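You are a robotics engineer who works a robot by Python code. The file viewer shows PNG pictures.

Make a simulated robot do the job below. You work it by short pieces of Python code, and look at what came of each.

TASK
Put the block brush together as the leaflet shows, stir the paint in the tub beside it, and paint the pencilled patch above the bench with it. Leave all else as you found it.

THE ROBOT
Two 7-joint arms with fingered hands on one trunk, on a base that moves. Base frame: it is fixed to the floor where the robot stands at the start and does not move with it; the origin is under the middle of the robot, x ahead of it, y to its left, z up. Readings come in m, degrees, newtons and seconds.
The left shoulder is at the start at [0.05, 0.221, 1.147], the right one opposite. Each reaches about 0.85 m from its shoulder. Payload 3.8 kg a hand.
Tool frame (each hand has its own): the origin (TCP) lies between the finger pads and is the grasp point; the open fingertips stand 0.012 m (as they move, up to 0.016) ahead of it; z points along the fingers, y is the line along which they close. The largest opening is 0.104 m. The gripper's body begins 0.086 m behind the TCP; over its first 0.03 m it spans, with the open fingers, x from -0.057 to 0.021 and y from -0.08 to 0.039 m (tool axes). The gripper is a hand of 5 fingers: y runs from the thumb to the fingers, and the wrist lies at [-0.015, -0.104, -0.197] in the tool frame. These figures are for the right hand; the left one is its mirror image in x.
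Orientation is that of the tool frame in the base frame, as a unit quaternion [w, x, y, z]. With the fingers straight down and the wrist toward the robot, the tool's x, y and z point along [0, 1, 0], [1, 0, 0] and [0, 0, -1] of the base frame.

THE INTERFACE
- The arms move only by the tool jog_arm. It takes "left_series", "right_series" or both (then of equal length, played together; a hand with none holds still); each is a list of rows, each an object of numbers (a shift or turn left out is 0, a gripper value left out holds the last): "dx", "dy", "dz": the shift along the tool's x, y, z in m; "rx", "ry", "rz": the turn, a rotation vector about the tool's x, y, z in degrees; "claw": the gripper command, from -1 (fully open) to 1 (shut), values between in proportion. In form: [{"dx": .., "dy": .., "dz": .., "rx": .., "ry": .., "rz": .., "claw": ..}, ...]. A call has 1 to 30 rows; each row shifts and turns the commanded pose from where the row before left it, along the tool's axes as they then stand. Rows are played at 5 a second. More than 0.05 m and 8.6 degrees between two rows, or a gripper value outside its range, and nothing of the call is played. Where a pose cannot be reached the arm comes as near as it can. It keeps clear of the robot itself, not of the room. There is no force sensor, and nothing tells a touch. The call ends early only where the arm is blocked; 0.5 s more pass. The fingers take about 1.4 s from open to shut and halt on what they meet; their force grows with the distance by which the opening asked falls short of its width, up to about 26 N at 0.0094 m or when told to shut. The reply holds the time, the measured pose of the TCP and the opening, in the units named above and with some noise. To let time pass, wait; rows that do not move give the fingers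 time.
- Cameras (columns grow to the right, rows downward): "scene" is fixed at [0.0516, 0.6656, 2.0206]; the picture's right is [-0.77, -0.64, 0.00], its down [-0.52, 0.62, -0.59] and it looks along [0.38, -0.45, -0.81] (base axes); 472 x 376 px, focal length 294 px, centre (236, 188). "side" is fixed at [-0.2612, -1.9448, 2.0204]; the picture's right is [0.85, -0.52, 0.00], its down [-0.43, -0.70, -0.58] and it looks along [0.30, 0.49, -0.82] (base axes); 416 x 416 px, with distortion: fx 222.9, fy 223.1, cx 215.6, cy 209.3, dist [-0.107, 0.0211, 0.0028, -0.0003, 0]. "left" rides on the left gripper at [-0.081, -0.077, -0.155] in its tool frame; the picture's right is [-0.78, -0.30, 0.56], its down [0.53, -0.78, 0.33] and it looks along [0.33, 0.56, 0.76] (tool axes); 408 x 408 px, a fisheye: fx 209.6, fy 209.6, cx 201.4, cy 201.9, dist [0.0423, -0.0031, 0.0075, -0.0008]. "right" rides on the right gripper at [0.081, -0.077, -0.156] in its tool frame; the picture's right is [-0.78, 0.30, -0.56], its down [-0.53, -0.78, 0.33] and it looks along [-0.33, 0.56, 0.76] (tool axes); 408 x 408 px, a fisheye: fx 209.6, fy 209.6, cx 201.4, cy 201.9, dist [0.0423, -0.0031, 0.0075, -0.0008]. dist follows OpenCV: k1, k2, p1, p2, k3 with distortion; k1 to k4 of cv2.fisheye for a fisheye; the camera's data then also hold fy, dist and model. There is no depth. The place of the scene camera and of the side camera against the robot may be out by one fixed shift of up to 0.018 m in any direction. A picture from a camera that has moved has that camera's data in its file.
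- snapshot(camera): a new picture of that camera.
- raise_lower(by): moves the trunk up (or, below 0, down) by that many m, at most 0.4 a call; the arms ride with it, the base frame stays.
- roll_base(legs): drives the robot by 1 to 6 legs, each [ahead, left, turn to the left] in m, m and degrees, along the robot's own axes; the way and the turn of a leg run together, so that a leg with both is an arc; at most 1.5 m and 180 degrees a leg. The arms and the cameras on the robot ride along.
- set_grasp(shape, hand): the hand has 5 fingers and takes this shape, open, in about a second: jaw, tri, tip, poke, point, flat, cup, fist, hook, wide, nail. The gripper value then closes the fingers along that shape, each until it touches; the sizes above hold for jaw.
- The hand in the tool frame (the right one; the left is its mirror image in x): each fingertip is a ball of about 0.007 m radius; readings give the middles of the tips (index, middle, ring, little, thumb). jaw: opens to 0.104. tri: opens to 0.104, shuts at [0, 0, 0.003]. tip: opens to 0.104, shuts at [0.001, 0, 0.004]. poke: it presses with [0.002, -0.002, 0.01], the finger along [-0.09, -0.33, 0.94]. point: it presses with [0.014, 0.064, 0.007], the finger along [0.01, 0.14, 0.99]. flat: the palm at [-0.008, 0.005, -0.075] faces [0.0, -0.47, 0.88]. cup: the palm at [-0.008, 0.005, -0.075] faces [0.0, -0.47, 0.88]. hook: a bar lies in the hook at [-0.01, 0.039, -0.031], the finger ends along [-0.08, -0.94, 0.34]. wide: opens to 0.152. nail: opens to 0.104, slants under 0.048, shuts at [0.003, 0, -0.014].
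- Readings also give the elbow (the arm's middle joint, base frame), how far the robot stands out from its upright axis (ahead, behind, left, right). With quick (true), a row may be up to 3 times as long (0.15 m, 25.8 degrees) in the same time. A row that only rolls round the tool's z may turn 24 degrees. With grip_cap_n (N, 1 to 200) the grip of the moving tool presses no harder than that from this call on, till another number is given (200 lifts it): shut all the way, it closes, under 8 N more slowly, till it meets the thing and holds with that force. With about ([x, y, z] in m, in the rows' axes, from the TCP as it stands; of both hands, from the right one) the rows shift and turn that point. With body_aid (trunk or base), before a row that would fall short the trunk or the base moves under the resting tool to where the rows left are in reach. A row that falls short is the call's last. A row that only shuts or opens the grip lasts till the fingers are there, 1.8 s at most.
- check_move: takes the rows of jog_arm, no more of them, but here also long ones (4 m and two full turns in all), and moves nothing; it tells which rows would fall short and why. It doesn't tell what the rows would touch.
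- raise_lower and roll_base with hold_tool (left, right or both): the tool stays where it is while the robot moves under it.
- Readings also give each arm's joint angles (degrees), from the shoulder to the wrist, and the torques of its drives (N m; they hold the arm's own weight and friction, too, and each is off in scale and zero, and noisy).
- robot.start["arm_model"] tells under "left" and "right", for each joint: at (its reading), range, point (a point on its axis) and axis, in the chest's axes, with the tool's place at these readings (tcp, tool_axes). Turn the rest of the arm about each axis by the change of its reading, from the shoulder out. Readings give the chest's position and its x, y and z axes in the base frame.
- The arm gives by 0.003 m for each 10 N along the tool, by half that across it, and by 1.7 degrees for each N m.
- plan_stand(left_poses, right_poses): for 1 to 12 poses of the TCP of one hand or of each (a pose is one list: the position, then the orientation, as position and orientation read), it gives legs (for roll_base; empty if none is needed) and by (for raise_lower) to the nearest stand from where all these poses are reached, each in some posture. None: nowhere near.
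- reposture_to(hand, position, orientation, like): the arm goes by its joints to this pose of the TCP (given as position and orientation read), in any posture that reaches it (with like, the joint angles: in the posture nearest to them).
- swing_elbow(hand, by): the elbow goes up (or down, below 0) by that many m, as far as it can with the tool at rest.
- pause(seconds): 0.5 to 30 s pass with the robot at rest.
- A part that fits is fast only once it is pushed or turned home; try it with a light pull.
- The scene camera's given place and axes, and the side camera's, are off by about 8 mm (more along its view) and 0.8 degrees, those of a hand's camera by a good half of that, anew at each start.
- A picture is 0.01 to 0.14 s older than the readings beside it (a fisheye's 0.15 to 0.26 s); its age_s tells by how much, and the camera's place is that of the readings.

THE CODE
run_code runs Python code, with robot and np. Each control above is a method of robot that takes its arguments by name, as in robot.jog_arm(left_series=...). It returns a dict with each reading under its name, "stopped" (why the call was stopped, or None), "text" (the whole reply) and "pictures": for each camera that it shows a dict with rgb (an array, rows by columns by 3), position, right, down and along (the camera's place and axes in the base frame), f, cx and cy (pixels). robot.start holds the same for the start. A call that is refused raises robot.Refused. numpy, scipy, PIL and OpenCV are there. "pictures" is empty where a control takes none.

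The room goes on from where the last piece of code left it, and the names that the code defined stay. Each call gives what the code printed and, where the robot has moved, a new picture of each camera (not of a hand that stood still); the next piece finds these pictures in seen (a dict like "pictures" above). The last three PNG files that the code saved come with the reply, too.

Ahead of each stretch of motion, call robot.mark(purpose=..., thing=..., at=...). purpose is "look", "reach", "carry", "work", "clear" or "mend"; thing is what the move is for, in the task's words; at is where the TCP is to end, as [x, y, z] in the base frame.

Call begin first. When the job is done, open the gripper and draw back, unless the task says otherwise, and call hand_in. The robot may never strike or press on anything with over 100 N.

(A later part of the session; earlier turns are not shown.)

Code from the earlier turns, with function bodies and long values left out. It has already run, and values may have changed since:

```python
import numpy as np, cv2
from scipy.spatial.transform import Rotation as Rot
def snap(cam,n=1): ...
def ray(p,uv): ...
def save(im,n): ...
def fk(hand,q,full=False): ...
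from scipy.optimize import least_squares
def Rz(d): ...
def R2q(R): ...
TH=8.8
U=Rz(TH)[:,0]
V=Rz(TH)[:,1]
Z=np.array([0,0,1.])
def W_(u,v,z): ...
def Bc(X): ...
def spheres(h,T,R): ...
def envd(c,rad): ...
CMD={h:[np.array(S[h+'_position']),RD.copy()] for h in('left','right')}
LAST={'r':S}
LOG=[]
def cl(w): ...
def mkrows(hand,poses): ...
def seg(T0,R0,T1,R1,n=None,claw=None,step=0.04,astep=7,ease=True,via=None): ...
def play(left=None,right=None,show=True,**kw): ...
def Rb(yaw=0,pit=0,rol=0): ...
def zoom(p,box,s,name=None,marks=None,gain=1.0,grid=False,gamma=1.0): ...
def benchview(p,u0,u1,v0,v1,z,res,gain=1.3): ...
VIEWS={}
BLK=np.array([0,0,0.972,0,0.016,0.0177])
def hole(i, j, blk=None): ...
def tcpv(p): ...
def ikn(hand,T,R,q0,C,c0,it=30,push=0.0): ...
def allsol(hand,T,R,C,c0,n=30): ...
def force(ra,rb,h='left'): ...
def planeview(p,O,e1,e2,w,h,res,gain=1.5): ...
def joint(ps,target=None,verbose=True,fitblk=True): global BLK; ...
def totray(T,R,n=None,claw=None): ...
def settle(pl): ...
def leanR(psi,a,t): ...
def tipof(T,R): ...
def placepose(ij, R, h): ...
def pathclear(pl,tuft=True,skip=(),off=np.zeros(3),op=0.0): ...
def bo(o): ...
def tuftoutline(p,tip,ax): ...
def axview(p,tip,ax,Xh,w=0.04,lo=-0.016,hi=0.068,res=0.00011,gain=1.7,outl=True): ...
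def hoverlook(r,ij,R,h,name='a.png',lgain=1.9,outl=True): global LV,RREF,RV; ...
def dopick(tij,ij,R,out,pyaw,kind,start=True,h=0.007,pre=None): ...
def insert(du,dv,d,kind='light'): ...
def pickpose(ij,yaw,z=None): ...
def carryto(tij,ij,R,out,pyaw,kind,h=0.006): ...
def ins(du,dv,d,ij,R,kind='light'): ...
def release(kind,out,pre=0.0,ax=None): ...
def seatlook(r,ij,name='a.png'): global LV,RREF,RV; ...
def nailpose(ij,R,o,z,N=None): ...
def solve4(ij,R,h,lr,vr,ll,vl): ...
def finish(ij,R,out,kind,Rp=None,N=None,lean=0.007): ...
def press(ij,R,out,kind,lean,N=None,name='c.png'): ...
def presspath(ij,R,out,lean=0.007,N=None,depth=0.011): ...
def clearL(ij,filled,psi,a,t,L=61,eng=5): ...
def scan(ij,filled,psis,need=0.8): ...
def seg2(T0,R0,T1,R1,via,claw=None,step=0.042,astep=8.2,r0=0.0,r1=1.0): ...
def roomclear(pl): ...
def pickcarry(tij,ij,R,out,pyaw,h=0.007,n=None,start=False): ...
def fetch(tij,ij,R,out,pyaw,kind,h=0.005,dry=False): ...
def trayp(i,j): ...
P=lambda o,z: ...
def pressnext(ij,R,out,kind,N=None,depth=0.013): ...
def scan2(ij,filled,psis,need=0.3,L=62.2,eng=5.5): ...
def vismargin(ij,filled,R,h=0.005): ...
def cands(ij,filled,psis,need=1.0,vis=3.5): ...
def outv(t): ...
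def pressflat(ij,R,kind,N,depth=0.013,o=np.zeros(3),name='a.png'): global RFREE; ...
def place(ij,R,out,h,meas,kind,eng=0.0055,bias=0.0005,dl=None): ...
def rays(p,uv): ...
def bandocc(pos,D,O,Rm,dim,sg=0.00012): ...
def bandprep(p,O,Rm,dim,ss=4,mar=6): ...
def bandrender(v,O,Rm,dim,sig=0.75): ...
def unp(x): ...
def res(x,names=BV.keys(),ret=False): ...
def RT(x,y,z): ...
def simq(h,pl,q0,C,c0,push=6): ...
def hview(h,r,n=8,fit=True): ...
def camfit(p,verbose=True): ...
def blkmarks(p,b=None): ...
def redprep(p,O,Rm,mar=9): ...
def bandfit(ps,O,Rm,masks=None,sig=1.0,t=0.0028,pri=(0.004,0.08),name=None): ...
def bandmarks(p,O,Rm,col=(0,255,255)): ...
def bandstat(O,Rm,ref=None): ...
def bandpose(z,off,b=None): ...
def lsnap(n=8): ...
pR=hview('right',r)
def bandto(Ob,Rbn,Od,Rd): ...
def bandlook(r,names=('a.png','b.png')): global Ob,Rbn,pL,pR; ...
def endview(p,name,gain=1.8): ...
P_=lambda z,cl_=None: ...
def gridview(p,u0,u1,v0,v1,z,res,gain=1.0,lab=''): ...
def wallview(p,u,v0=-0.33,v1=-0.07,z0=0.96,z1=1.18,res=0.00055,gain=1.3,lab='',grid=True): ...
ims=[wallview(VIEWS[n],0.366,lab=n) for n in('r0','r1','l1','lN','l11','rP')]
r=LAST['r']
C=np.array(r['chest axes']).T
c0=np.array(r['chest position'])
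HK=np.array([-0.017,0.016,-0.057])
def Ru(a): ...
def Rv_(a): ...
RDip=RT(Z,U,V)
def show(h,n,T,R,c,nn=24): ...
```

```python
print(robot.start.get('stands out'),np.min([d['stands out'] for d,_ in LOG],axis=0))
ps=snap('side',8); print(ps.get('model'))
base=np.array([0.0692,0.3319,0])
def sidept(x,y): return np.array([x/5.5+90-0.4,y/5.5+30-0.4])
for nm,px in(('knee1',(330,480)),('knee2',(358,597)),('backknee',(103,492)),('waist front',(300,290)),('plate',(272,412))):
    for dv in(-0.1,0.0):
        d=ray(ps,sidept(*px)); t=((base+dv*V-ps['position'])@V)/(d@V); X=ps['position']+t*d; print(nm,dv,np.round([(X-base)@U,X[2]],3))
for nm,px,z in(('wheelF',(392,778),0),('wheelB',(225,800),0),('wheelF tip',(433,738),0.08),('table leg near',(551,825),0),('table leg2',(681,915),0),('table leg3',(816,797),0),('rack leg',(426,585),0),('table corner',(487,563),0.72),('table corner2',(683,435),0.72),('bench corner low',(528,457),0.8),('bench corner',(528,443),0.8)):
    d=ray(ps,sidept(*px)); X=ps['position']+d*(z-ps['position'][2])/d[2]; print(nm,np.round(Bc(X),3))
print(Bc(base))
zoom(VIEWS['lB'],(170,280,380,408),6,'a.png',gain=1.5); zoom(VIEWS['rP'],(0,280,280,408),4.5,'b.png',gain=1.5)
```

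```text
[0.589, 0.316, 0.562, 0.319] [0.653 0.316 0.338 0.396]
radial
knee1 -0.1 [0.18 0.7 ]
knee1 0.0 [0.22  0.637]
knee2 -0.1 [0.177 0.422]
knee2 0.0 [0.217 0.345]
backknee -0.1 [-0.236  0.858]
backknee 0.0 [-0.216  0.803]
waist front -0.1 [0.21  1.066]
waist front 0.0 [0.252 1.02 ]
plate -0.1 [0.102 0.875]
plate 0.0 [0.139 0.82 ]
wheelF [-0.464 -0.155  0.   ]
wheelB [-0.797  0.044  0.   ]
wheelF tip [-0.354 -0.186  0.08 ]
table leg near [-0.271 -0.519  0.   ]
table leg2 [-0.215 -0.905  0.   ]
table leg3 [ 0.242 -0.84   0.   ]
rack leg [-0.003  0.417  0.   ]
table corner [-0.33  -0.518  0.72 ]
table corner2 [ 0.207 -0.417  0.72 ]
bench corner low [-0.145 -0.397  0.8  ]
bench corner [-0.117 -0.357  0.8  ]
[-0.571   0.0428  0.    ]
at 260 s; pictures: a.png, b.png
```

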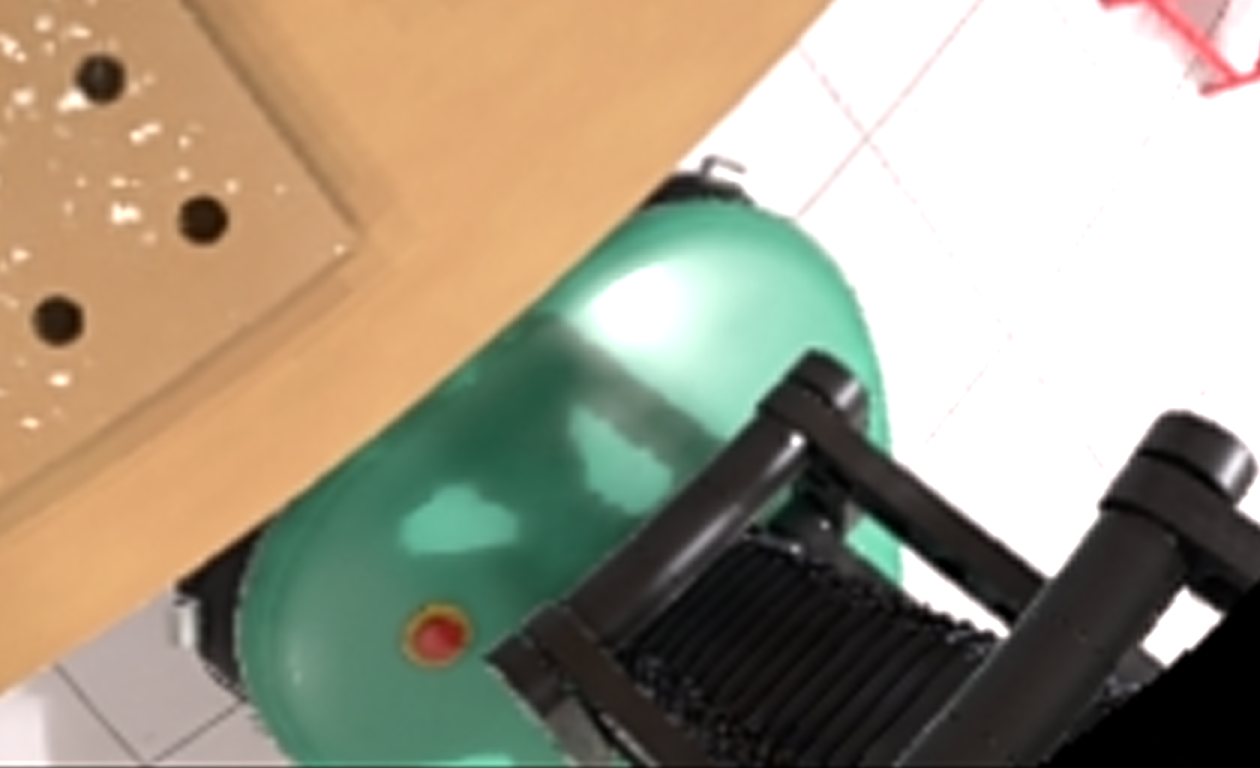

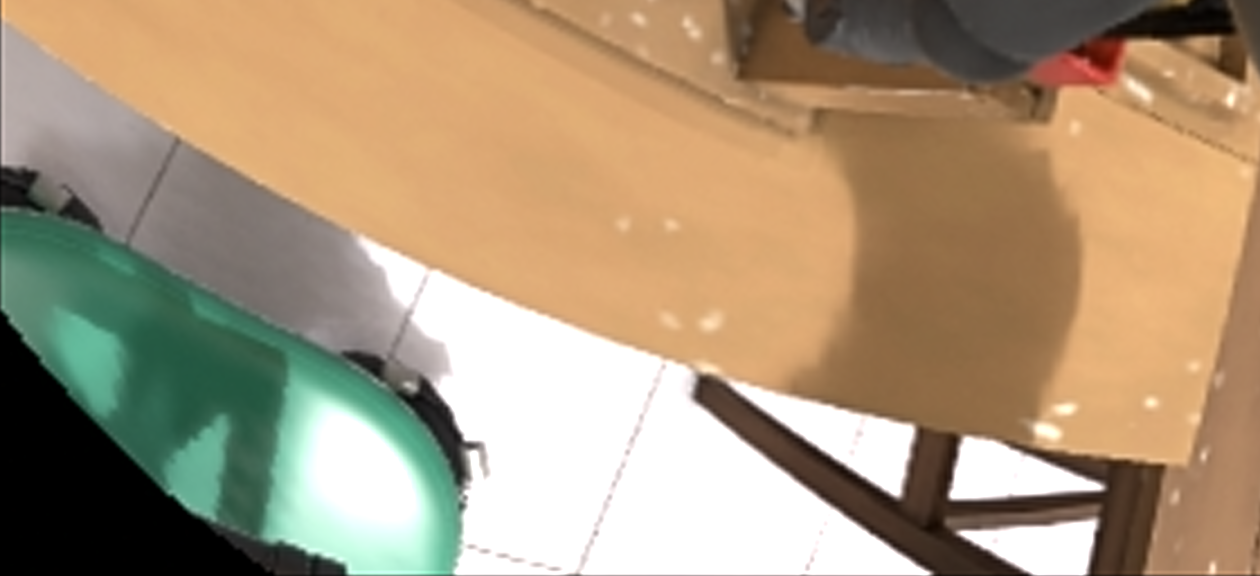

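```python
Rcurl=Ru(90)@RDip; Twait=W_(-0.10,-0.25,1.10)-Rcurl@HK
T,R=CMD['right']; Tup=np.r_[T[:2],1.065]
qa=ikn('right',Tup,R,r['right_joint angles'],C,c0)[0]; print(np.round(qa))
qb,e,m=ikn('right',Twait,Rcurl,[59,52,-81,119,-88,-83,-67],C,c0,push=10); print(np.round(qb),e,m)
def jp2(hand,qa,qb,n=13):
    for t in np.linspace(0,1,n):
        q=(1-t)*np.array(qa)+t*np.array(qb); T,R,pts,ax=fk(hand,q,True); T=C@T+c0; R=C@R; c,rad=spheres(hand,T,R)
        print(np.round(Bc(T),3),'z',np.round([R[:,2]@U,R[:,2]@V,R[2,2]],2),'env',round(envd(c,rad),3))
jp2('right',qa,qb)
for q,m,e in allsol('right',Twait,Rcurl,C,c0,n=30): print(np.round(q),round(m),np.round(Bc(e),2))
```

```text
[  92.   24.  -63.   93. -128.   96. -124.]
[ 53.  76. -75. 119. -88. -83. -43.] 7.945056375937998e-07 24.556749114072545
[0.005 0.005 1.065] z [-0.  0. -1.] env 0.03
[0.017 0.031 1.049] z [ 0.03  0.24 -0.97] env 0.008
[0.022 0.054 1.042] z [ 0.04  0.48 -0.88] env -0.0
[0.02  0.07  1.046] z [ 0.03  0.69 -0.72] env 0.004
[0.015 0.077 1.057] z [ 0.02  0.86 -0.51] env 0.006
[0.008 0.071 1.075] z [ 0.02  0.97 -0.26] env 0.007
[-0.001  0.053  1.097] z [0.02 1.   0.02] env 0.008
[-0.01   0.022  1.119] z [0.04 0.96 0.29] env 0.005
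[-0.021 -0.022  1.139] z [0.06 0.84 0.53] env 0.014
[-0.035 -0.076  1.154] z [0.08 0.67 0.74] env 0.03
[-0.054 -0.137  1.162] z [0.08 0.46 0.89] env 0.064
[-0.081 -0.202  1.163] z [0.06 0.23 0.97] env 0.08
[-0.116 -0.267  1.157] z [ 0. -0.  1.] env 0.065
[ 10.  63. -25. 119.  79.  65. 138.] 25 [-0.49 -0.43  1.  ]
[ 32.  73. -52. 119.  88.  77. 137.] 25 [-0.47 -0.45  1.06]
[ 61.  76. -84. 119. -87. -85. -43.] 25 [-0.45 -0.45  1.09]
[  11.   64.  -26.  119. -100.  -66.  -42.] 25 [-0.49 -0.43  1.01]
[ 33.  74. -54. 119. -92. -78. -43.] 25 [-0.46 -0.45  1.06]
[  90.   75. -115.  119.   97.   91.  137.] 24 [-0.43 -0.45  1.12]
[   6.  -11.   19.  119.  -35.   34. -140.] 12 [-0.51 -0.13  0.86]
[ -57.  117.   25.  119.  -71. -106.  -39.] 9 [-0.38 -0.43  1.18]
[  7. -15.  21. 119. 138. -37.  45.] 8 [-0.5  -0.11  0.86]
[-54. 120.  22. 119. 111. 108. 142.] 7 [-0.38 -0.42  1.19]
at 260 s; pictures: none, as the robot has not moved
```

```python
def qbez(qs,n=300):
    tt=np.linspace(0,1,n); Pn=[np.outer(np.ones(n),c) for c in qs]
    while len(Pn)>1: Pn=[(1-tt)[:,None]*a+tt[:,None]*b for a,b in zip(Pn[:-1],Pn[1:])]
    return Pn[0]
def q2rows(hand,Q,P0,P1,step=0.045,astep=8.3):
    Ts=[];Rs=[]
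    for q in Q: t,R=fk(hand,q); Ts.append(C@t+c0); Rs.append(C@R)
    Ts=np.array(Ts); f=np.linspace(0,1,len(Q))[:,None]; Ts=Ts+(P0[0]-Ts[0])*(1-f)+(P1[0]-Ts[-1])*f
    da=np.array([np.degrees(Rot.from_matrix(a.T@b).magnitude()) for a,b in zip(Rs[:-1],Rs[1:])]); ds=np.linalg.norm(np.diff(Ts,axis=0),axis=1)
    cost=np.r_[0,np.cumsum(np.maximum(ds/step,da/astep))]; n=int(np.ceil(cost[-1])); out=[]
    for i in range(1,n+1):
        x=np.interp(cost[-1]*i/n,cost,np.arange(len(Q))); k=min(int(x),len(Q)-2); w=x-k
        out.append([Ts[k]*(1-w)+Ts[k+1]*w,Rs[k]@Rot.from_rotvec(w*Rot.from_matrix(Rs[k].T@Rs[k+1]).as_rotvec()).as_matrix(),None])
    out[-1]=[P1[0],P1[1],None]; return out
qm=np.array([70,74,-62,104,-120,52,-105.])
Q=qbez([qa,qm,qb]); plq=q2rows('right',Q,[Tup,R],[Twait,Rcurl])
for P_ in plq[::2]:
    c,rad=spheres('right',P_[0],P_[1]); print(np.round(Bc(P_[0]),3),np.round([P_[1][:,2]@U,P_[1][:,2]@V,P_[1][2,2]],2),round(envd(c,rad),3))
lift=[[np.r_[T[:2],0.992],R,cl(0.075)],[np.r_[T[:2],1.03],R,None],[Tup,R,None]]
plR=lift+plq; print(len(plR)); print(robot.check_move(right_series=mkrows('right',plR[:30]))['text'])
```

```text
[ 0.022 -0.028  1.043] [ 0.01  0.1  -0.99] 0.003
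[ 0.044 -0.076  1.008] [ 0.07  0.35 -0.94] -0.01
[ 0.049 -0.092  0.996] [ 0.15  0.57 -0.81] -0.003
[ 0.045 -0.093  1.001] [ 0.21  0.76 -0.61] -0.004
[ 0.035 -0.09   1.019] [ 0.24  0.9  -0.37] -0.007
[ 0.021 -0.091  1.046] [ 0.25  0.96 -0.1 ] 0.012
[ 0.005 -0.1    1.075] [0.24 0.95 0.17] 0.031
[-0.014 -0.118  1.105] [0.22 0.87 0.44] 0.044
[-0.034 -0.144  1.131] [0.19 0.72 0.67] 0.073
[-0.058 -0.18   1.149] [0.14 0.51 0.85] 0.094
[-0.085 -0.222  1.159] [0.08 0.26 0.96] 0.079
[-0.116 -0.267  1.157] [0. 0. 1.] 0.065
26
every row is in reach
right fingertips at the last pose, as now bent (base frame): [[0.596, 0.095, 1.161], [0.593, 0.11, 1.16], [0.592, 0.127, 1.158], [0.591, 0.142, 1.146], [0.537, 0.091, 1.16]]
at 260 s; pictures: scene, side
```

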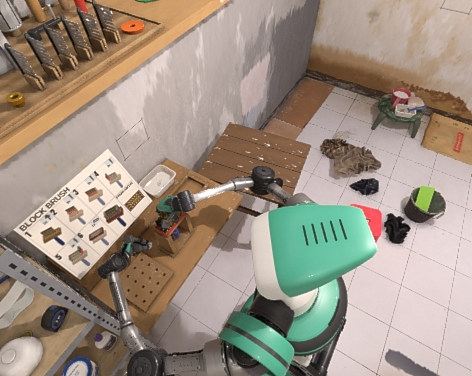

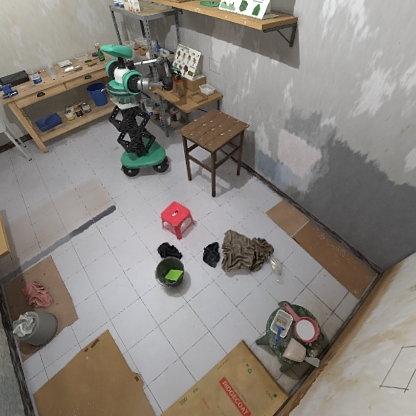

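```python
def optpath(hand,qa,qb,Pa,Pb,via=None,wR=0.03):
    tt=np.linspace(0,1,15)
    ctrl=[Pa[0]]+([] if via is None else via)+[Pb[0]]; Td=qbez(ctrl,15)
    def f(x):
        Q=qbez([qa,x[:7],x[7:],qb],15); o=[]; Rs=[]
        for q,td in zip(Q,Td): t,R=fk(hand,q); o.append((C@t+c0-td)/0.01); Rs.append(R)
        o.append(np.array([Rot.from_matrix(a.T@b).as_rotvec() for a,b in zip(Rs[:-1],Rs[1:])]).ravel()/wR)
        return np.concatenate(o+[np.diff(Q,axis=0).ravel()/8])
    s=least_squares(f,np.r_[qa+(qb-qa)/3,qa+2*(qb-qa)/3],x_scale=10); return qbez([qa,s.x[:7],s.x[7:],qb])
Q=optpath('right',qa,qb,[Tup,R],[Twait,Rcurl],via=[W_(-0.03,-0.13,1.10)])
plq=q2rows('right',Q,[Tup,R],[Twait,Rcurl]); print(np.round(Q[::50]))
for P_ in plq[::2]:
    c,rad=spheres('right',P_[0],P_[1]); print(np.round(Bc(P_[0]),3),np.round([P_[1][:,2]@U,P_[1][:,2]@V,P_[1][2,2]],2),round(envd(c,rad),3))
plR=lift+plq; print(len(plR)); print(robot.check_move(right_series=mkrows('right',plR[:30]))['text'])
```

```text
[[  92.   24.  -63.   93. -128.   96. -124.]
 [  86.   54.  -63.  111. -114.   63. -109.]
 [  78.   73.  -65.  119. -108.   28.  -94.]
 [  69.   83.  -70.  121. -106.   -6.  -80.]
 [  61.   86.  -74.  119. -105.  -37.  -66.]
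 [  55.   83.  -76.  117. -100.  -63.  -53.]]
[ 0.005 -0.013  1.068] [ 0.03  0.14 -0.99] 0.031
[-0.003 -0.039  1.074] [ 0.09  0.41 -0.91] 0.027
[-0.013 -0.058  1.079] [ 0.14  0.64 -0.75] 0.025
[-0.022 -0.075  1.086] [ 0.18  0.82 -0.54] 0.032
[-0.028 -0.095  1.096] [ 0.22  0.93 -0.28] 0.046
[-0.037 -0.121  1.106] [ 0.25  0.97 -0.  ] 0.064
[-0.049 -0.15   1.116] [0.25 0.93 0.28] 0.086
[-0.067 -0.18   1.125] [0.21 0.82 0.54] 0.109
[-0.086 -0.209  1.134] [0.15 0.64 0.75] 0.089
[-0.103 -0.235  1.144] [0.08 0.41 0.91] 0.069
[-0.113 -0.258  1.153] [0.02 0.14 0.99] 0.062
25
every row is in reach
right fingertips at the last pose, as now bent (base frame): [[0.596, 0.094, 1.161], [0.593, 0.11, 1.16], [0.592, 0.127, 1.158], [0.591, 0.142, 1.146], [0.537, 0.09, 1.16]]
at 260 s; pictures: scene, side
```

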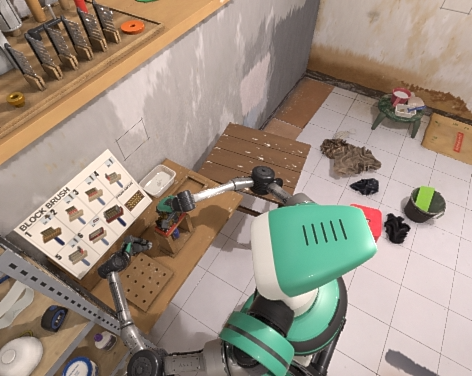

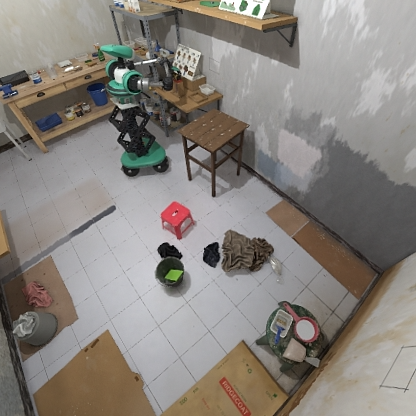

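```python
Rlb=Rb(BLK[3]); TLh=hole(0,0)+0.001*U-0.006*V+0.09*Z-bo(np.array([0.003,0.001,-0.0005]))
T0,R0=CMD['left']
plL=seg2(T0,R0,TLh,Rlb,[W_(0.02,0.14,1.08),W_(0.01,0.06,1.08)],r0=0.05,r1=0.95)
keep=pathclear(plL,tuft=False); print(len(plL),keep,roomclear(plL))
plL=[[T0,R0,None]]*(len(plR)-len(plL))+plL
d=[]
for a,b in zip(plL,plR):
    cl_,rl=spheres('left',a[0],a[1]); cr,rr=spheres('right',b[0],b[1]); d.append((np.linalg.norm(cl_[:,None]-cr[None],axis=2)-rl[:,None]-rr[None]).min())
print(np.round(d,2))
txt=robot.check_move(left_series=mkrows('left',plL),right_series=mkrows('right',plR))['text']; print(txt)
if 'every row' in txt and min(d)>0.02 and keep[0]>0.008:
    robot.mark(purpose='reach',thing='brush head (left hand); right hand turns up to take the handle',at=TLh.tolist())
    r=play(left=plL,right=plR)
```

```text
7 (np.float64(0.0179), 6) 0.055
[0.07 0.08 0.1  0.13 0.17 0.18 0.19 0.2  0.22 0.22 0.23 0.24 0.25 0.26 0.27 0.28 0.3  0.31 0.31 0.31 0.29 0.25 0.2  0.15 0.12]
every row is in reach
left fingertips at the last pose, as now bent (base frame): [[0.651, 0.366, 1.051], [0.644, 0.384, 1.053], [0.638, 0.398, 1.121], [0.635, 0.41, 1.125], [0.642, 0.372, 1.052]]
right fingertips at the last pose, as now bent (base frame): [[0.596, 0.094, 1.161], [0.593, 0.11, 1.16], [0.592, 0.127, 1.158], [0.591, 0.142, 1.146], [0.537, 0.09, 1.16]]
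t 265.1 stopped None chest [0.0781, 0.3337, 1.1522] base [0.0692, 0.3319, 9.0]
left B [ 0.0049 -0.0032  1.0544] err mm [ 1.6  0.4 -1. ] deg [-0.19  0.31  0.53] w 0.0003 q [107.6, 13.7, -84.5, 82.9, 63.8, -86.0, 69.7]
right B [-0.118  -0.2672  1.1582] err mm [-2.  -0.2  1.2] deg [-0.09  0.07  0.12] w 0.0719 q [2.3, -3.2, 14.9, 120.7, -20.9, 31.1, -150.7]
at 265 s; pictures: scene, right, left, side
```

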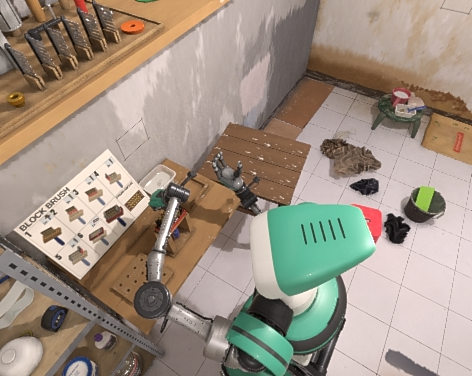

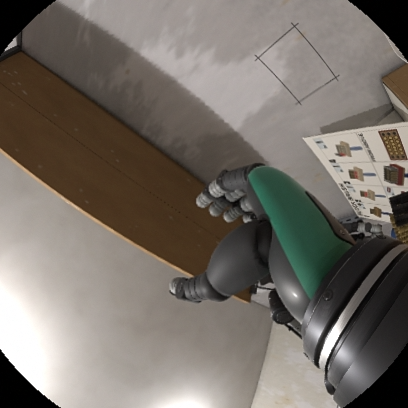

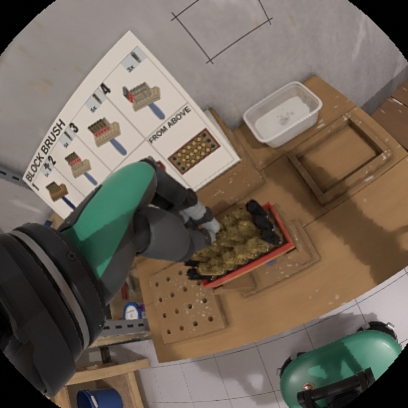

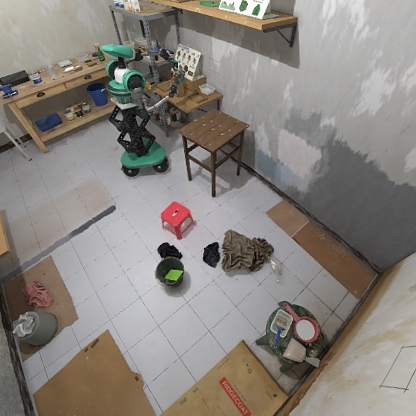

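```python
r=LAST['r']; C=np.array(r['chest axes']).T; c0=np.array(r['chest position'])
SH=0.2*U-0.13*V; LB=0.146
def hp(X,R): return [X-R@HK,R]
def tipP(X,R): return hp(X+LB*R[:,0],R)
RP=Rv_(-85)@RDip
keys=[hp(W_(-0.10,-0.25,1.10),Rcurl),hp(W_(-0.10,-0.07,1.10),Rcurl),hp(W_(-0.05,-0.12,1.12),RDip),[tipP(W_(0.27,-0.188,0.90),RDip)[0]-SH,RDip],[tipP(W_(0.27,-0.188,0.808),RDip)[0]-SH,RDip],[tipP(W_(0.27,-0.188,0.92),RDip)[0]-SH,RDip],[tipP(W_(0.364,-0.18,1.125),RP)[0]-SH,RP],[tipP(W_(0.364,-0.23,1.01),RP)[0]-SH,RP]]
for nm,q0 in(('normal',[32,73,-52,119,88,77,137]),('flipped',[33,74,-54,119,-92,-78,-43]),('low',[7,-15,21,119,138,-37,45]),('now',r['right_joint angles'])):
    q=np.array(q0,float); print(nm)
    for a,b in zip(keys[:-1],keys[1:]):
        s=simq('right',seg(a[0],a[1],b[0],b[1],step=0.02,astep=4),q,C,c0,push=8); q=s[-1][0]
        print('  ',np.round(q).astype(int).tolist(),'min margin',round(min(x[2] for x in s)),'min|q6|',round(min(abs(x[0][5]) for x in s)),'err',round(max(x[1] for x in s),4))
qa=np.array(r['right_joint angles'])
for qb in([10,63,-25,119,79,65,138],[11,64,-26,119,-100,-66,-42]):
    print(qb); jp2('right',qa,np.array(qb,float),9)
```

```text
normal
   [35, 40, -56, 118, 79, 67, 110] min margin 22 min|q6| 67 err 0.0
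   [109, 78, -106, 120, 28, 12, 151] min margin 21 min|q6| 12 err 0.0
   [97, 49, -105, 89, 50, 20, 128] min margin 26 min|q6| 13 err 0.0
   [84, 45, -101, 81, 49, 26, 121] min margin 42 min|q6| 21 err 0.0
   [100, 50, -106, 91, 49, 19, 131] min margin 41 min|q6| 19 err 0.0
   [75, 37, -75, 69, 27, 67, 70] min margin 43 min|q6| 19 err 0.0
   [66, 32, -73, 51, 21, 84, 69] min margin 31 min|q6| 68 err 0.0
flipped
   [37, 41, -58, 118, -99, -69, -70] min margin 22 min|q6| 69 err 0.0
   [116, 77, -114, 120, -146, -13, -35] min margin 18 min|q6| 13 err 0.0
   [102, 48, -111, 90, -123, -22, -56] min margin 24 min|q6| 14 err 0.0
   [89, 44, -110, 81, -122, -29, -64] min margin 36 min|q6| 23 err 0.0
   [105, 49, -112, 91, -123, -21, -54] min margin 35 min|q6| 21 err 0.0
   [93, 37, -105, 69, -130, -75, -121] min margin 34 min|q6| 22 err 0.0
   [81, 32, -107, 51, -132, -91, -121] min margin 24 min|q6| 76 err 0.0
low
   [-2, -23, -8, 118, 150, -34, 7] min margin 0 min|q6| 34 err 0.0
   [26, 34, -1, 120, 87, -49, 59] min margin 1 min|q6| 33 err 0.0
   [40, 19, -15, 90, 87, -45, 39] min margin 26 min|q6| 45 err 0.0
   [34, 14, -12, 81, 94, -45, 20] min margin 37 min|q6| 44 err 0.0
   [42, 19, -15, 91, 85, -46, 42] min margin 38 min|q6| 45 err 0.0
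   [48, -2, 4, 69, 121, -79, -69] min margin 21 min|q6| 44 err 0.0
   [46, 2, 9, 51, 123, -94, -82] min margin 21 min|q6| 80 err 0.0
now
   [-2, -25, -7, 118, -34, 35, -170] min margin -2 min|q6| 33 err 0.0
   [26, 34, 0, 120, -93, 49, -121] min margin -1 min|q6| 35 err 0.0
   [42, 23, -18, 90, -90, 42, -141] min margin 26 min|q6| 42 err 0.0
   [34, 16, -13, 81, -84, 44, -160] min margin 12 min|q6| 41 err 0.0
   [43, 23, -18, 91, -92, 43, -137] min margin 15 min|q6| 43 err 0.0
   [50, 15, -19, 69, -32, 68, 100] min margin -7 min|q6| 41 err 0.0001
   [48, 18, -23, 51, -25, 85, 88] min margin 30 min|q6| 69 err 0.0
[10, 63, -25, 119, 79, 65, 138]
[-0.119 -0.267  1.158] z [0. 0. 1.] env 0.067
[-0.114 -0.263  1.174] z [ 0.06 -0.37  0.93] env 0.08
[-0.099 -0.242  1.18 ] z [ 0.41 -0.48  0.78] env 0.089
[-0.091 -0.207  1.18 ] z [ 0.74 -0.22  0.63] env 0.093
[-0.101 -0.174  1.18 ] z [0.81 0.23 0.54] env 0.093
[-0.12  -0.162  1.181] z [0.57 0.6  0.56] env 0.089
[-0.134 -0.178  1.182] z [0.21 0.67 0.71] env 0.082
[-0.131 -0.217  1.177] z [-0.01  0.43  0.9 ] env 0.074
[-0.11  -0.269  1.157] z [0.01 0.01 1.  ] env 0.066
[11, 64, -26, 119, -100, -66, -42]
[-0.119 -0.267  1.158] z [0. 0. 1.] env 0.067
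[-0.069 -0.238  1.147] z [0.2  0.06 0.98] env 0.081
[-0.034 -0.223  1.128] z [0.37 0.1  0.92] env 0.09
[-0.013 -0.224  1.11 ] z [0.48 0.08 0.87] env 0.094
[-0.006 -0.236  1.103] z [0.52 0.04 0.85] env 0.094
[-0.014 -0.252  1.108] z [ 0.49 -0.01  0.87] env 0.09
[-0.035 -0.266  1.123] z [ 0.37 -0.03  0.93] env 0.084
[-0.068 -0.272  1.142] z [ 0.2  -0.02  0.98] env 0.075
[-0.11  -0.271  1.159] z [0.   0.01 1.  ] env 0.067
at 265 s; pictures: none, as the robot has not moved
```

```python
qb=np.array([20,68,-38,119,83,70,137.]); cl_,rl=spheres('left',*CMD['left']); d=[]
for t in np.linspace(0,1,25):
    T_,R_=fk('right',qa*(1-t)+qb*t); cr,rr=spheres('right',C@T_+c0,C@R_); d.append((np.linalg.norm(cl_[:,None]-cr[None],axis=2)-rl[:,None]-rr[None]).min())
print(np.round(d,2))
if min(d)>0.015:
    robot.mark(purpose='reach',thing='brush handle (right wrist into a posture that can paint)',at=Twait.tolist())
    r=robot.reposture_to(hand='right',position=Twait.tolist(),orientation=list(map(float,R2q(Rcurl))),like=qb.tolist()); print(r['stopped'],np.round(r['right_joint angles']),np.round(Bc(np.array(r['right_position'])),3))
```

```text
[0.12 0.1  0.07 0.06 0.04 0.03 0.03 0.04 0.04 0.04 0.05 0.05 0.04 0.04 0.04 0.04 0.05 0.06 0.06 0.06 0.06 0.07 0.08 0.1  0.11]
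None [ 16.  68. -34. 120.  83.  71. 137.] [-0.116 -0.269  1.156]
at 271 s; pictures: scene, side
```

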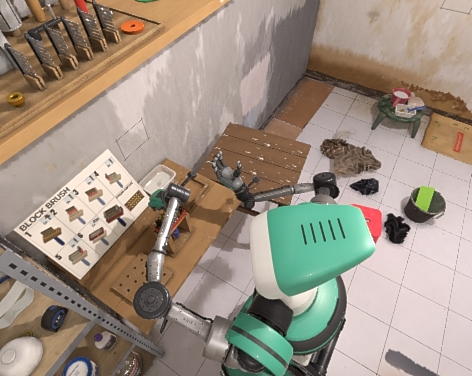

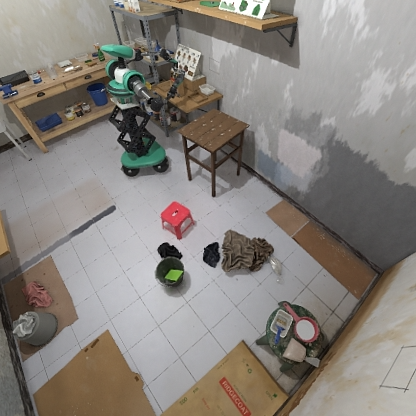

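```python
robot.mark(purpose='reach',thing='brush head and handle (hand shapes)',at=TLh.tolist())
r=robot.set_grasp(shape='hook',hand='right'); print(np.round(np.array(r['right_fingertips'])*1000,1),r['right_gripper_width'])
r=robot.set_grasp(shape='jaw',hand='left'); print(np.round(np.array(r['left_fingertips'])*1000,1)); LAST['r']=r
pL=hview('left',r); Tv,Rv=tcpv(pL); print('tcp-cmd',np.round((Bc(Tv)-Bc(CMD['left'][0]))*1000,1))
Ob,Rbn=hole(0,0)-0.011*Z,Rz(TH+BLK[3])
a=zoom(pL,(170,180,320,310),5,None,marks=bandmarks(pL,Ob,Rbn),gain=1.6); save(np.hstack([a,zoom(pL,(170,180,320,310),5,None,gain=1.6)]),'a.png')
p=snap('right',6); zoom(p,(130,120,330,340),4,'b.png',gain=1.6)
```

```text
[[  8.   35.1 -15.6]
 [-11.   39.6  -8.3]
 [-27.9  32.5 -13.9]
 [-47.5  24.  -29.5]
 [ 48.8  47.9 -42.3]] 0.04
[[ -7.9  54.1   4.3]
 [ 11.   53.9   6.4]
 [ 27.7  49.8   2.2]
 [ 41.9  41.9 -13.3]
 [ -0.5 -56.9   2.3]]
left feats 58 med 0.07 shift [-0.1  1.6 -1.1] [-0.07 -0.06 -0.12]
tcp-cmd [ 2.4  2.  -1.5]
at 273 s; pictures: scene, right, left, side, a.png, b.png
```

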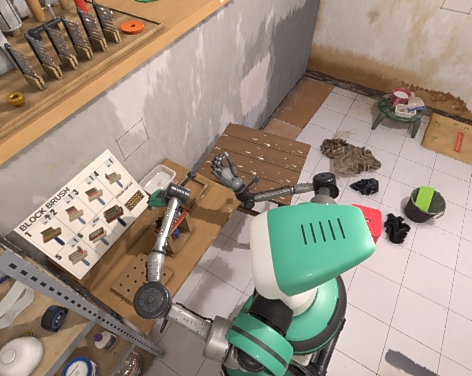

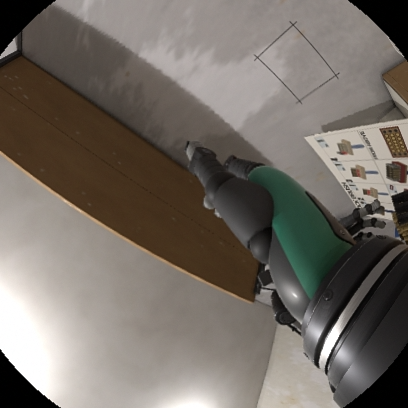

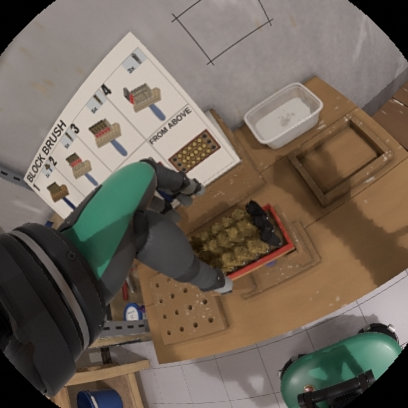

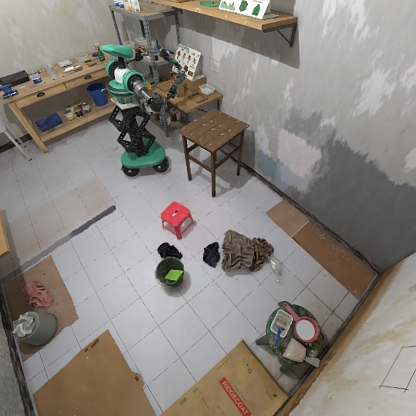

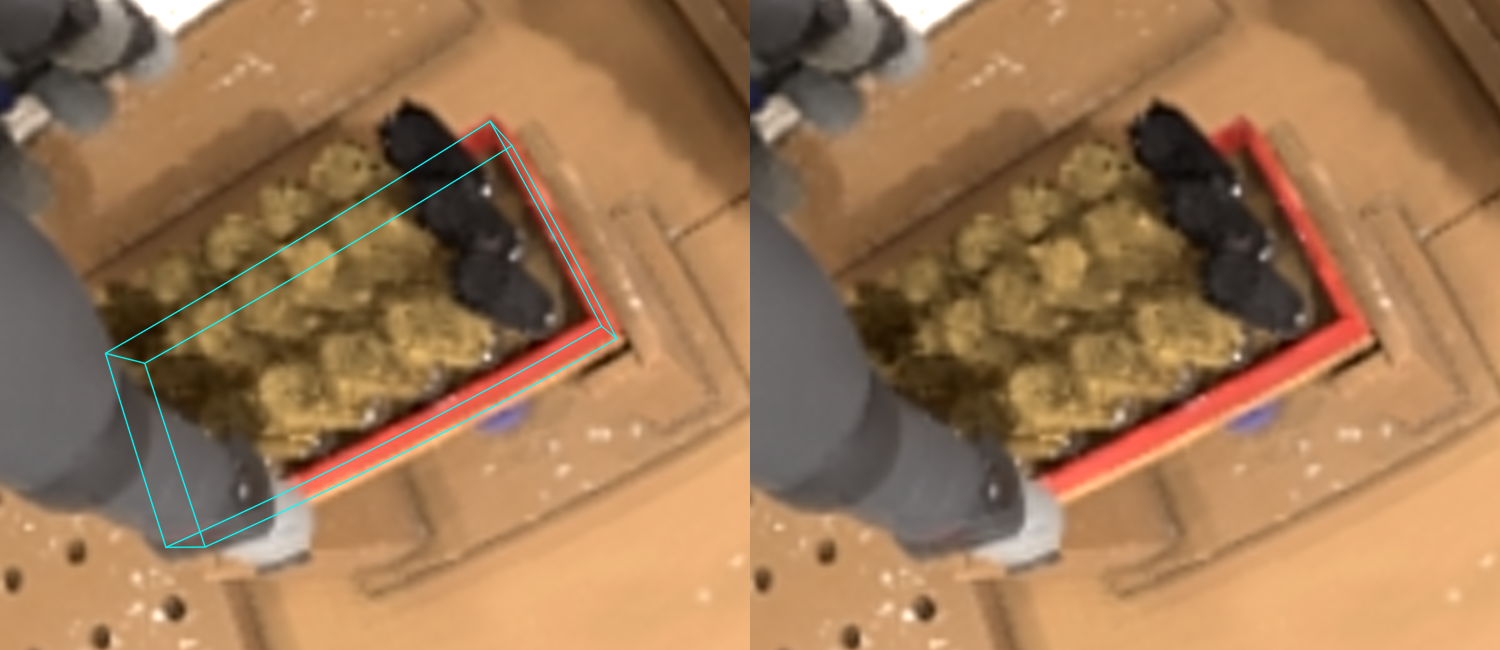

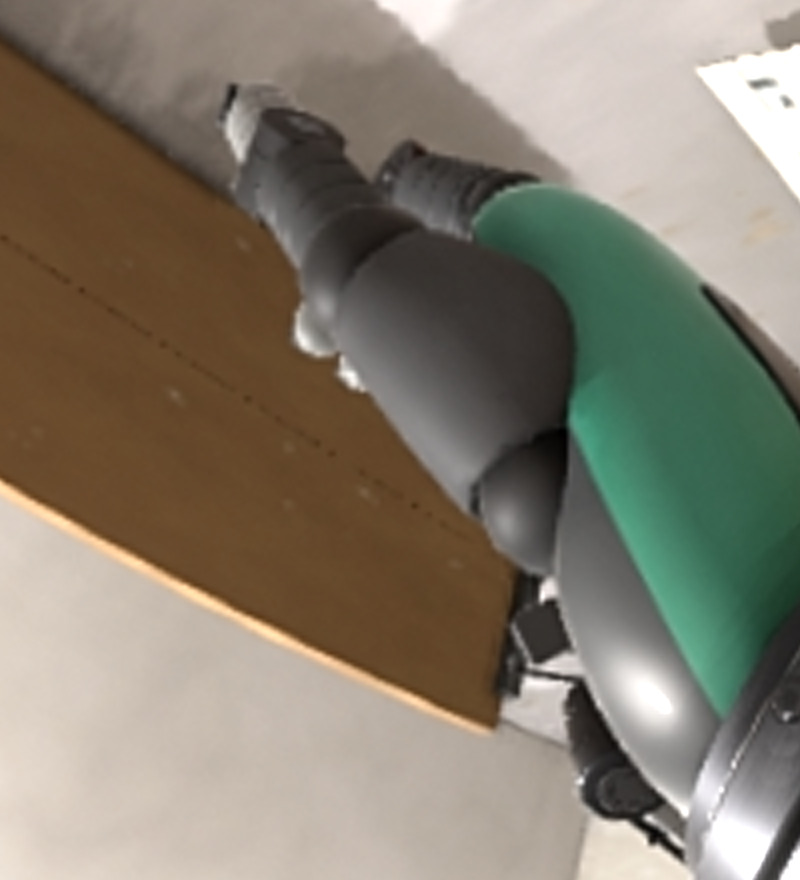

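```python
OFFL=np.array([0.0024,0.002,-0.0012])
Tg=hole(0,0)+0.0*U-0.006*V+0.0055*Z-bo(OFFL); T0,R0=CMD['left']
pl=[[Tg+0.06*Z,Rlb,cl(0.082)],[Tg+0.03*Z,Rlb,None],[Tg+0.008*Z,Rlb,None],[Tg,Rlb,None],[Tg,Rlb,cl(0.049)],[Tg,Rlb,None]]
robot.mark(purpose='reach',thing='brush head',at=Tg.tolist())
r=play(left=pl,grip_cap_n=200); print(np.round(np.array(r['left_fingertips'])*1000,1))
pL=hview('left',r); Tv,Rv=tcpv(pL); print('tcp-cmd',np.round((Bc(Tv)-Bc(CMD['left'][0]))*1000,1))
a=zoom(pL,(160,160,320,310),5,None,marks=bandmarks(pL,Ob,Rbn),gain=1.6); save(np.hstack([a,zoom(pL,(160,160,320,310),5,None,gain=1.6)]),'a.png')
GRIPL=dict(T=CMD['left'][0].copy(),R=CMD['left'][1].copy(),view=pL,r=r)
```

```text
t 276.8 stopped None chest [0.0791, 0.3342, 1.1511] base [0.0692, 0.3319, 9.0]
left B [ 0.0053 -0.0059  0.971 ] err mm [ 2.4 -1.3 -0.6] deg [0.16 0.01 0.21] w 0.0533 q [101.4, 14.7, -90.0, 86.3, 57.4, -80.3, 74.9]
[[ -5.8  32.9   4.3]
 [ 11.3  32.9   3.8]
 [ 28.1  32.6  -0.3]
 [ 41.9  40.2 -12. ]
 [ -0.6 -36.5   3.8]]
left feats 59 med 0.08 shift [-0.4  2.  -0.6] [-0.   -0.08 -0.13]
tcp-cmd [ 3.1  1.4 -0.3]
at 277 s; pictures: scene, left, side, a.png
```

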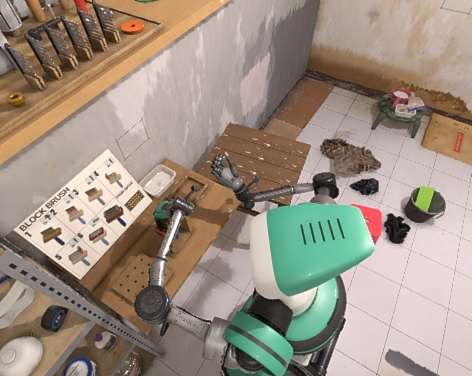

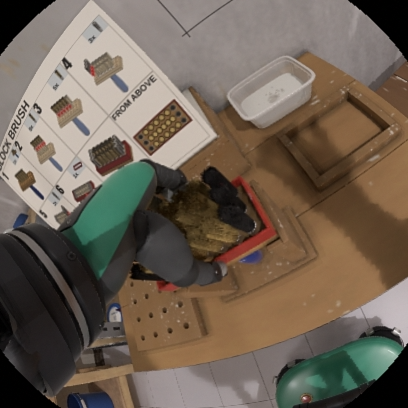

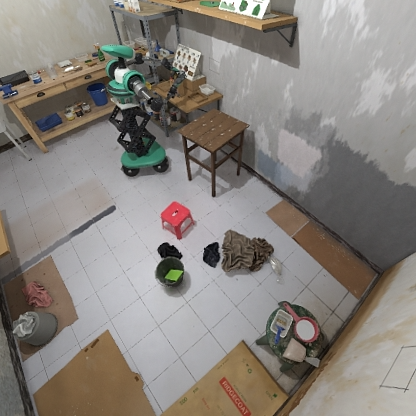

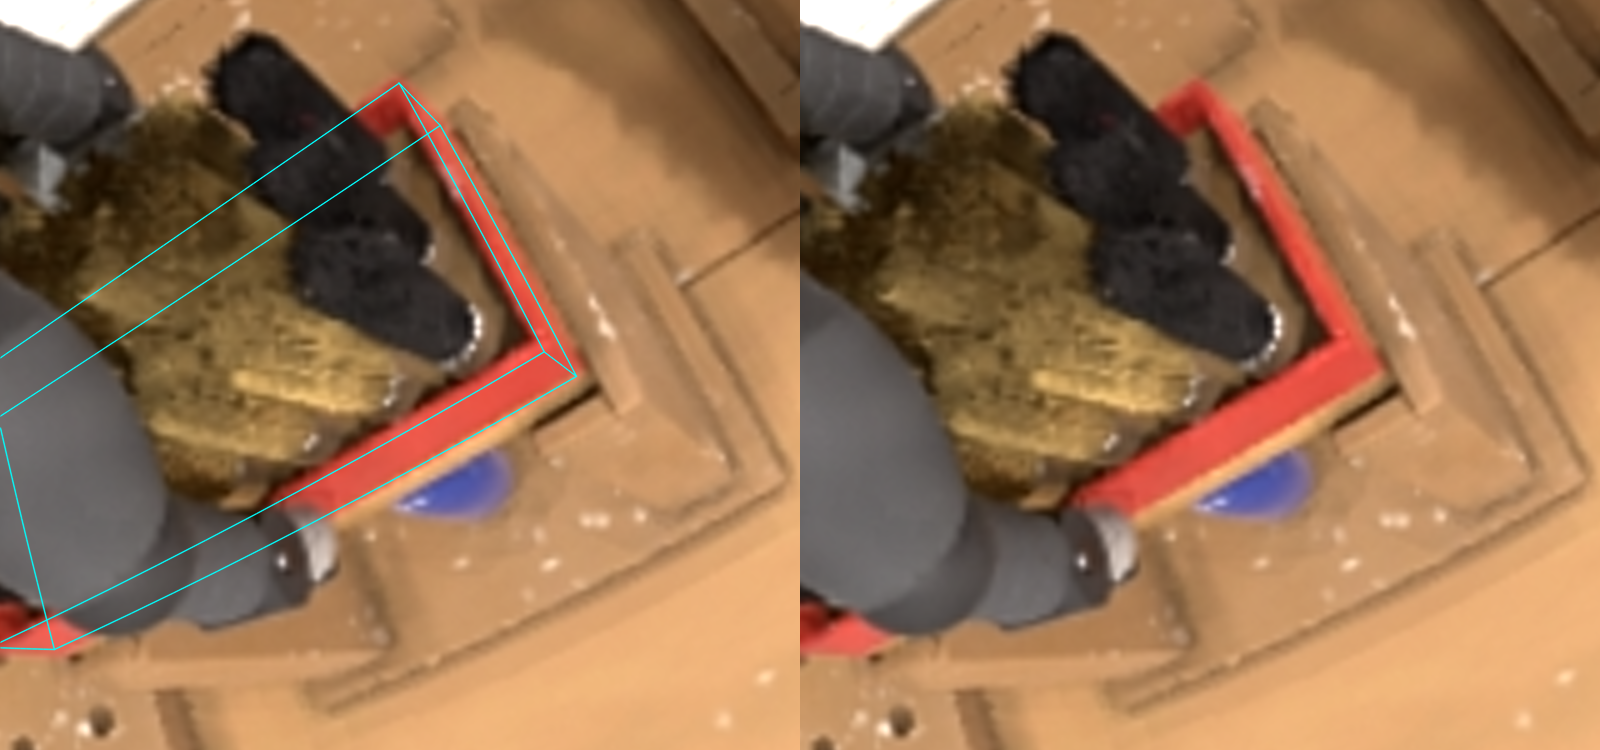

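```python
r0=r; robot.mark(purpose='carry',thing='brush out of its stand',at=(Tg+0.02*Z).tolist())
r=play(left=[[Tg+0.006*Z,Rlb,None],[Tg+0.02*Z,Rlb,None],[Tg+0.02*Z,Rlb,None]]); print(force(r0,r),np.round(np.array(r['left_fingertips'])*1000,1))
pL=hview('left',r); Tv,Rv=tcpv(pL); print('tcp-cmd',np.round((Bc(Tv)-Bc(CMD['left'][0]))*1000,1))
a=zoom(pL,(160,160,320,310),5,None,marks=bandmarks(pL,Ob+0.02*Z,Rbn),gain=1.6); save(np.hstack([a,zoom(pL,(160,160,320,310),5,None,gain=1.6)]),'a.png')
ps=snap('side',8); zoom(ps,(155,50,215,110),12,'b.png',gain=1.3)
```

```text
t 277.8 stopped None chest [0.0791, 0.3349, 1.1537] base [0.0692, 0.3319, 9.0]
left B [ 0.0046 -0.005   0.992 ] err mm [ 1.8 -0.3  0.4] deg [0.16 0.01 0.21] w 0.0533 q [103.2, 14.7, -89.4, 86.1, 59.4, -81.2, 74.2]
[-1.6 -0.3 -0.1] [[ -5.8  32.9   4.3]
 [ 11.3  32.9   3.8]
 [ 26.9  32.9   0.2]
 [ 41.9  40.2 -12. ]
 [ -1.5 -36.9   2.9]]
left feats 63 med 0.07 shift [-1.8  0.3 -0.8] [-0.07 -0.17 -0.15]
tcp-cmd [0.7 1.  0.2]
at 278 s; pictures: scene, left, side, a.png, b.png
```

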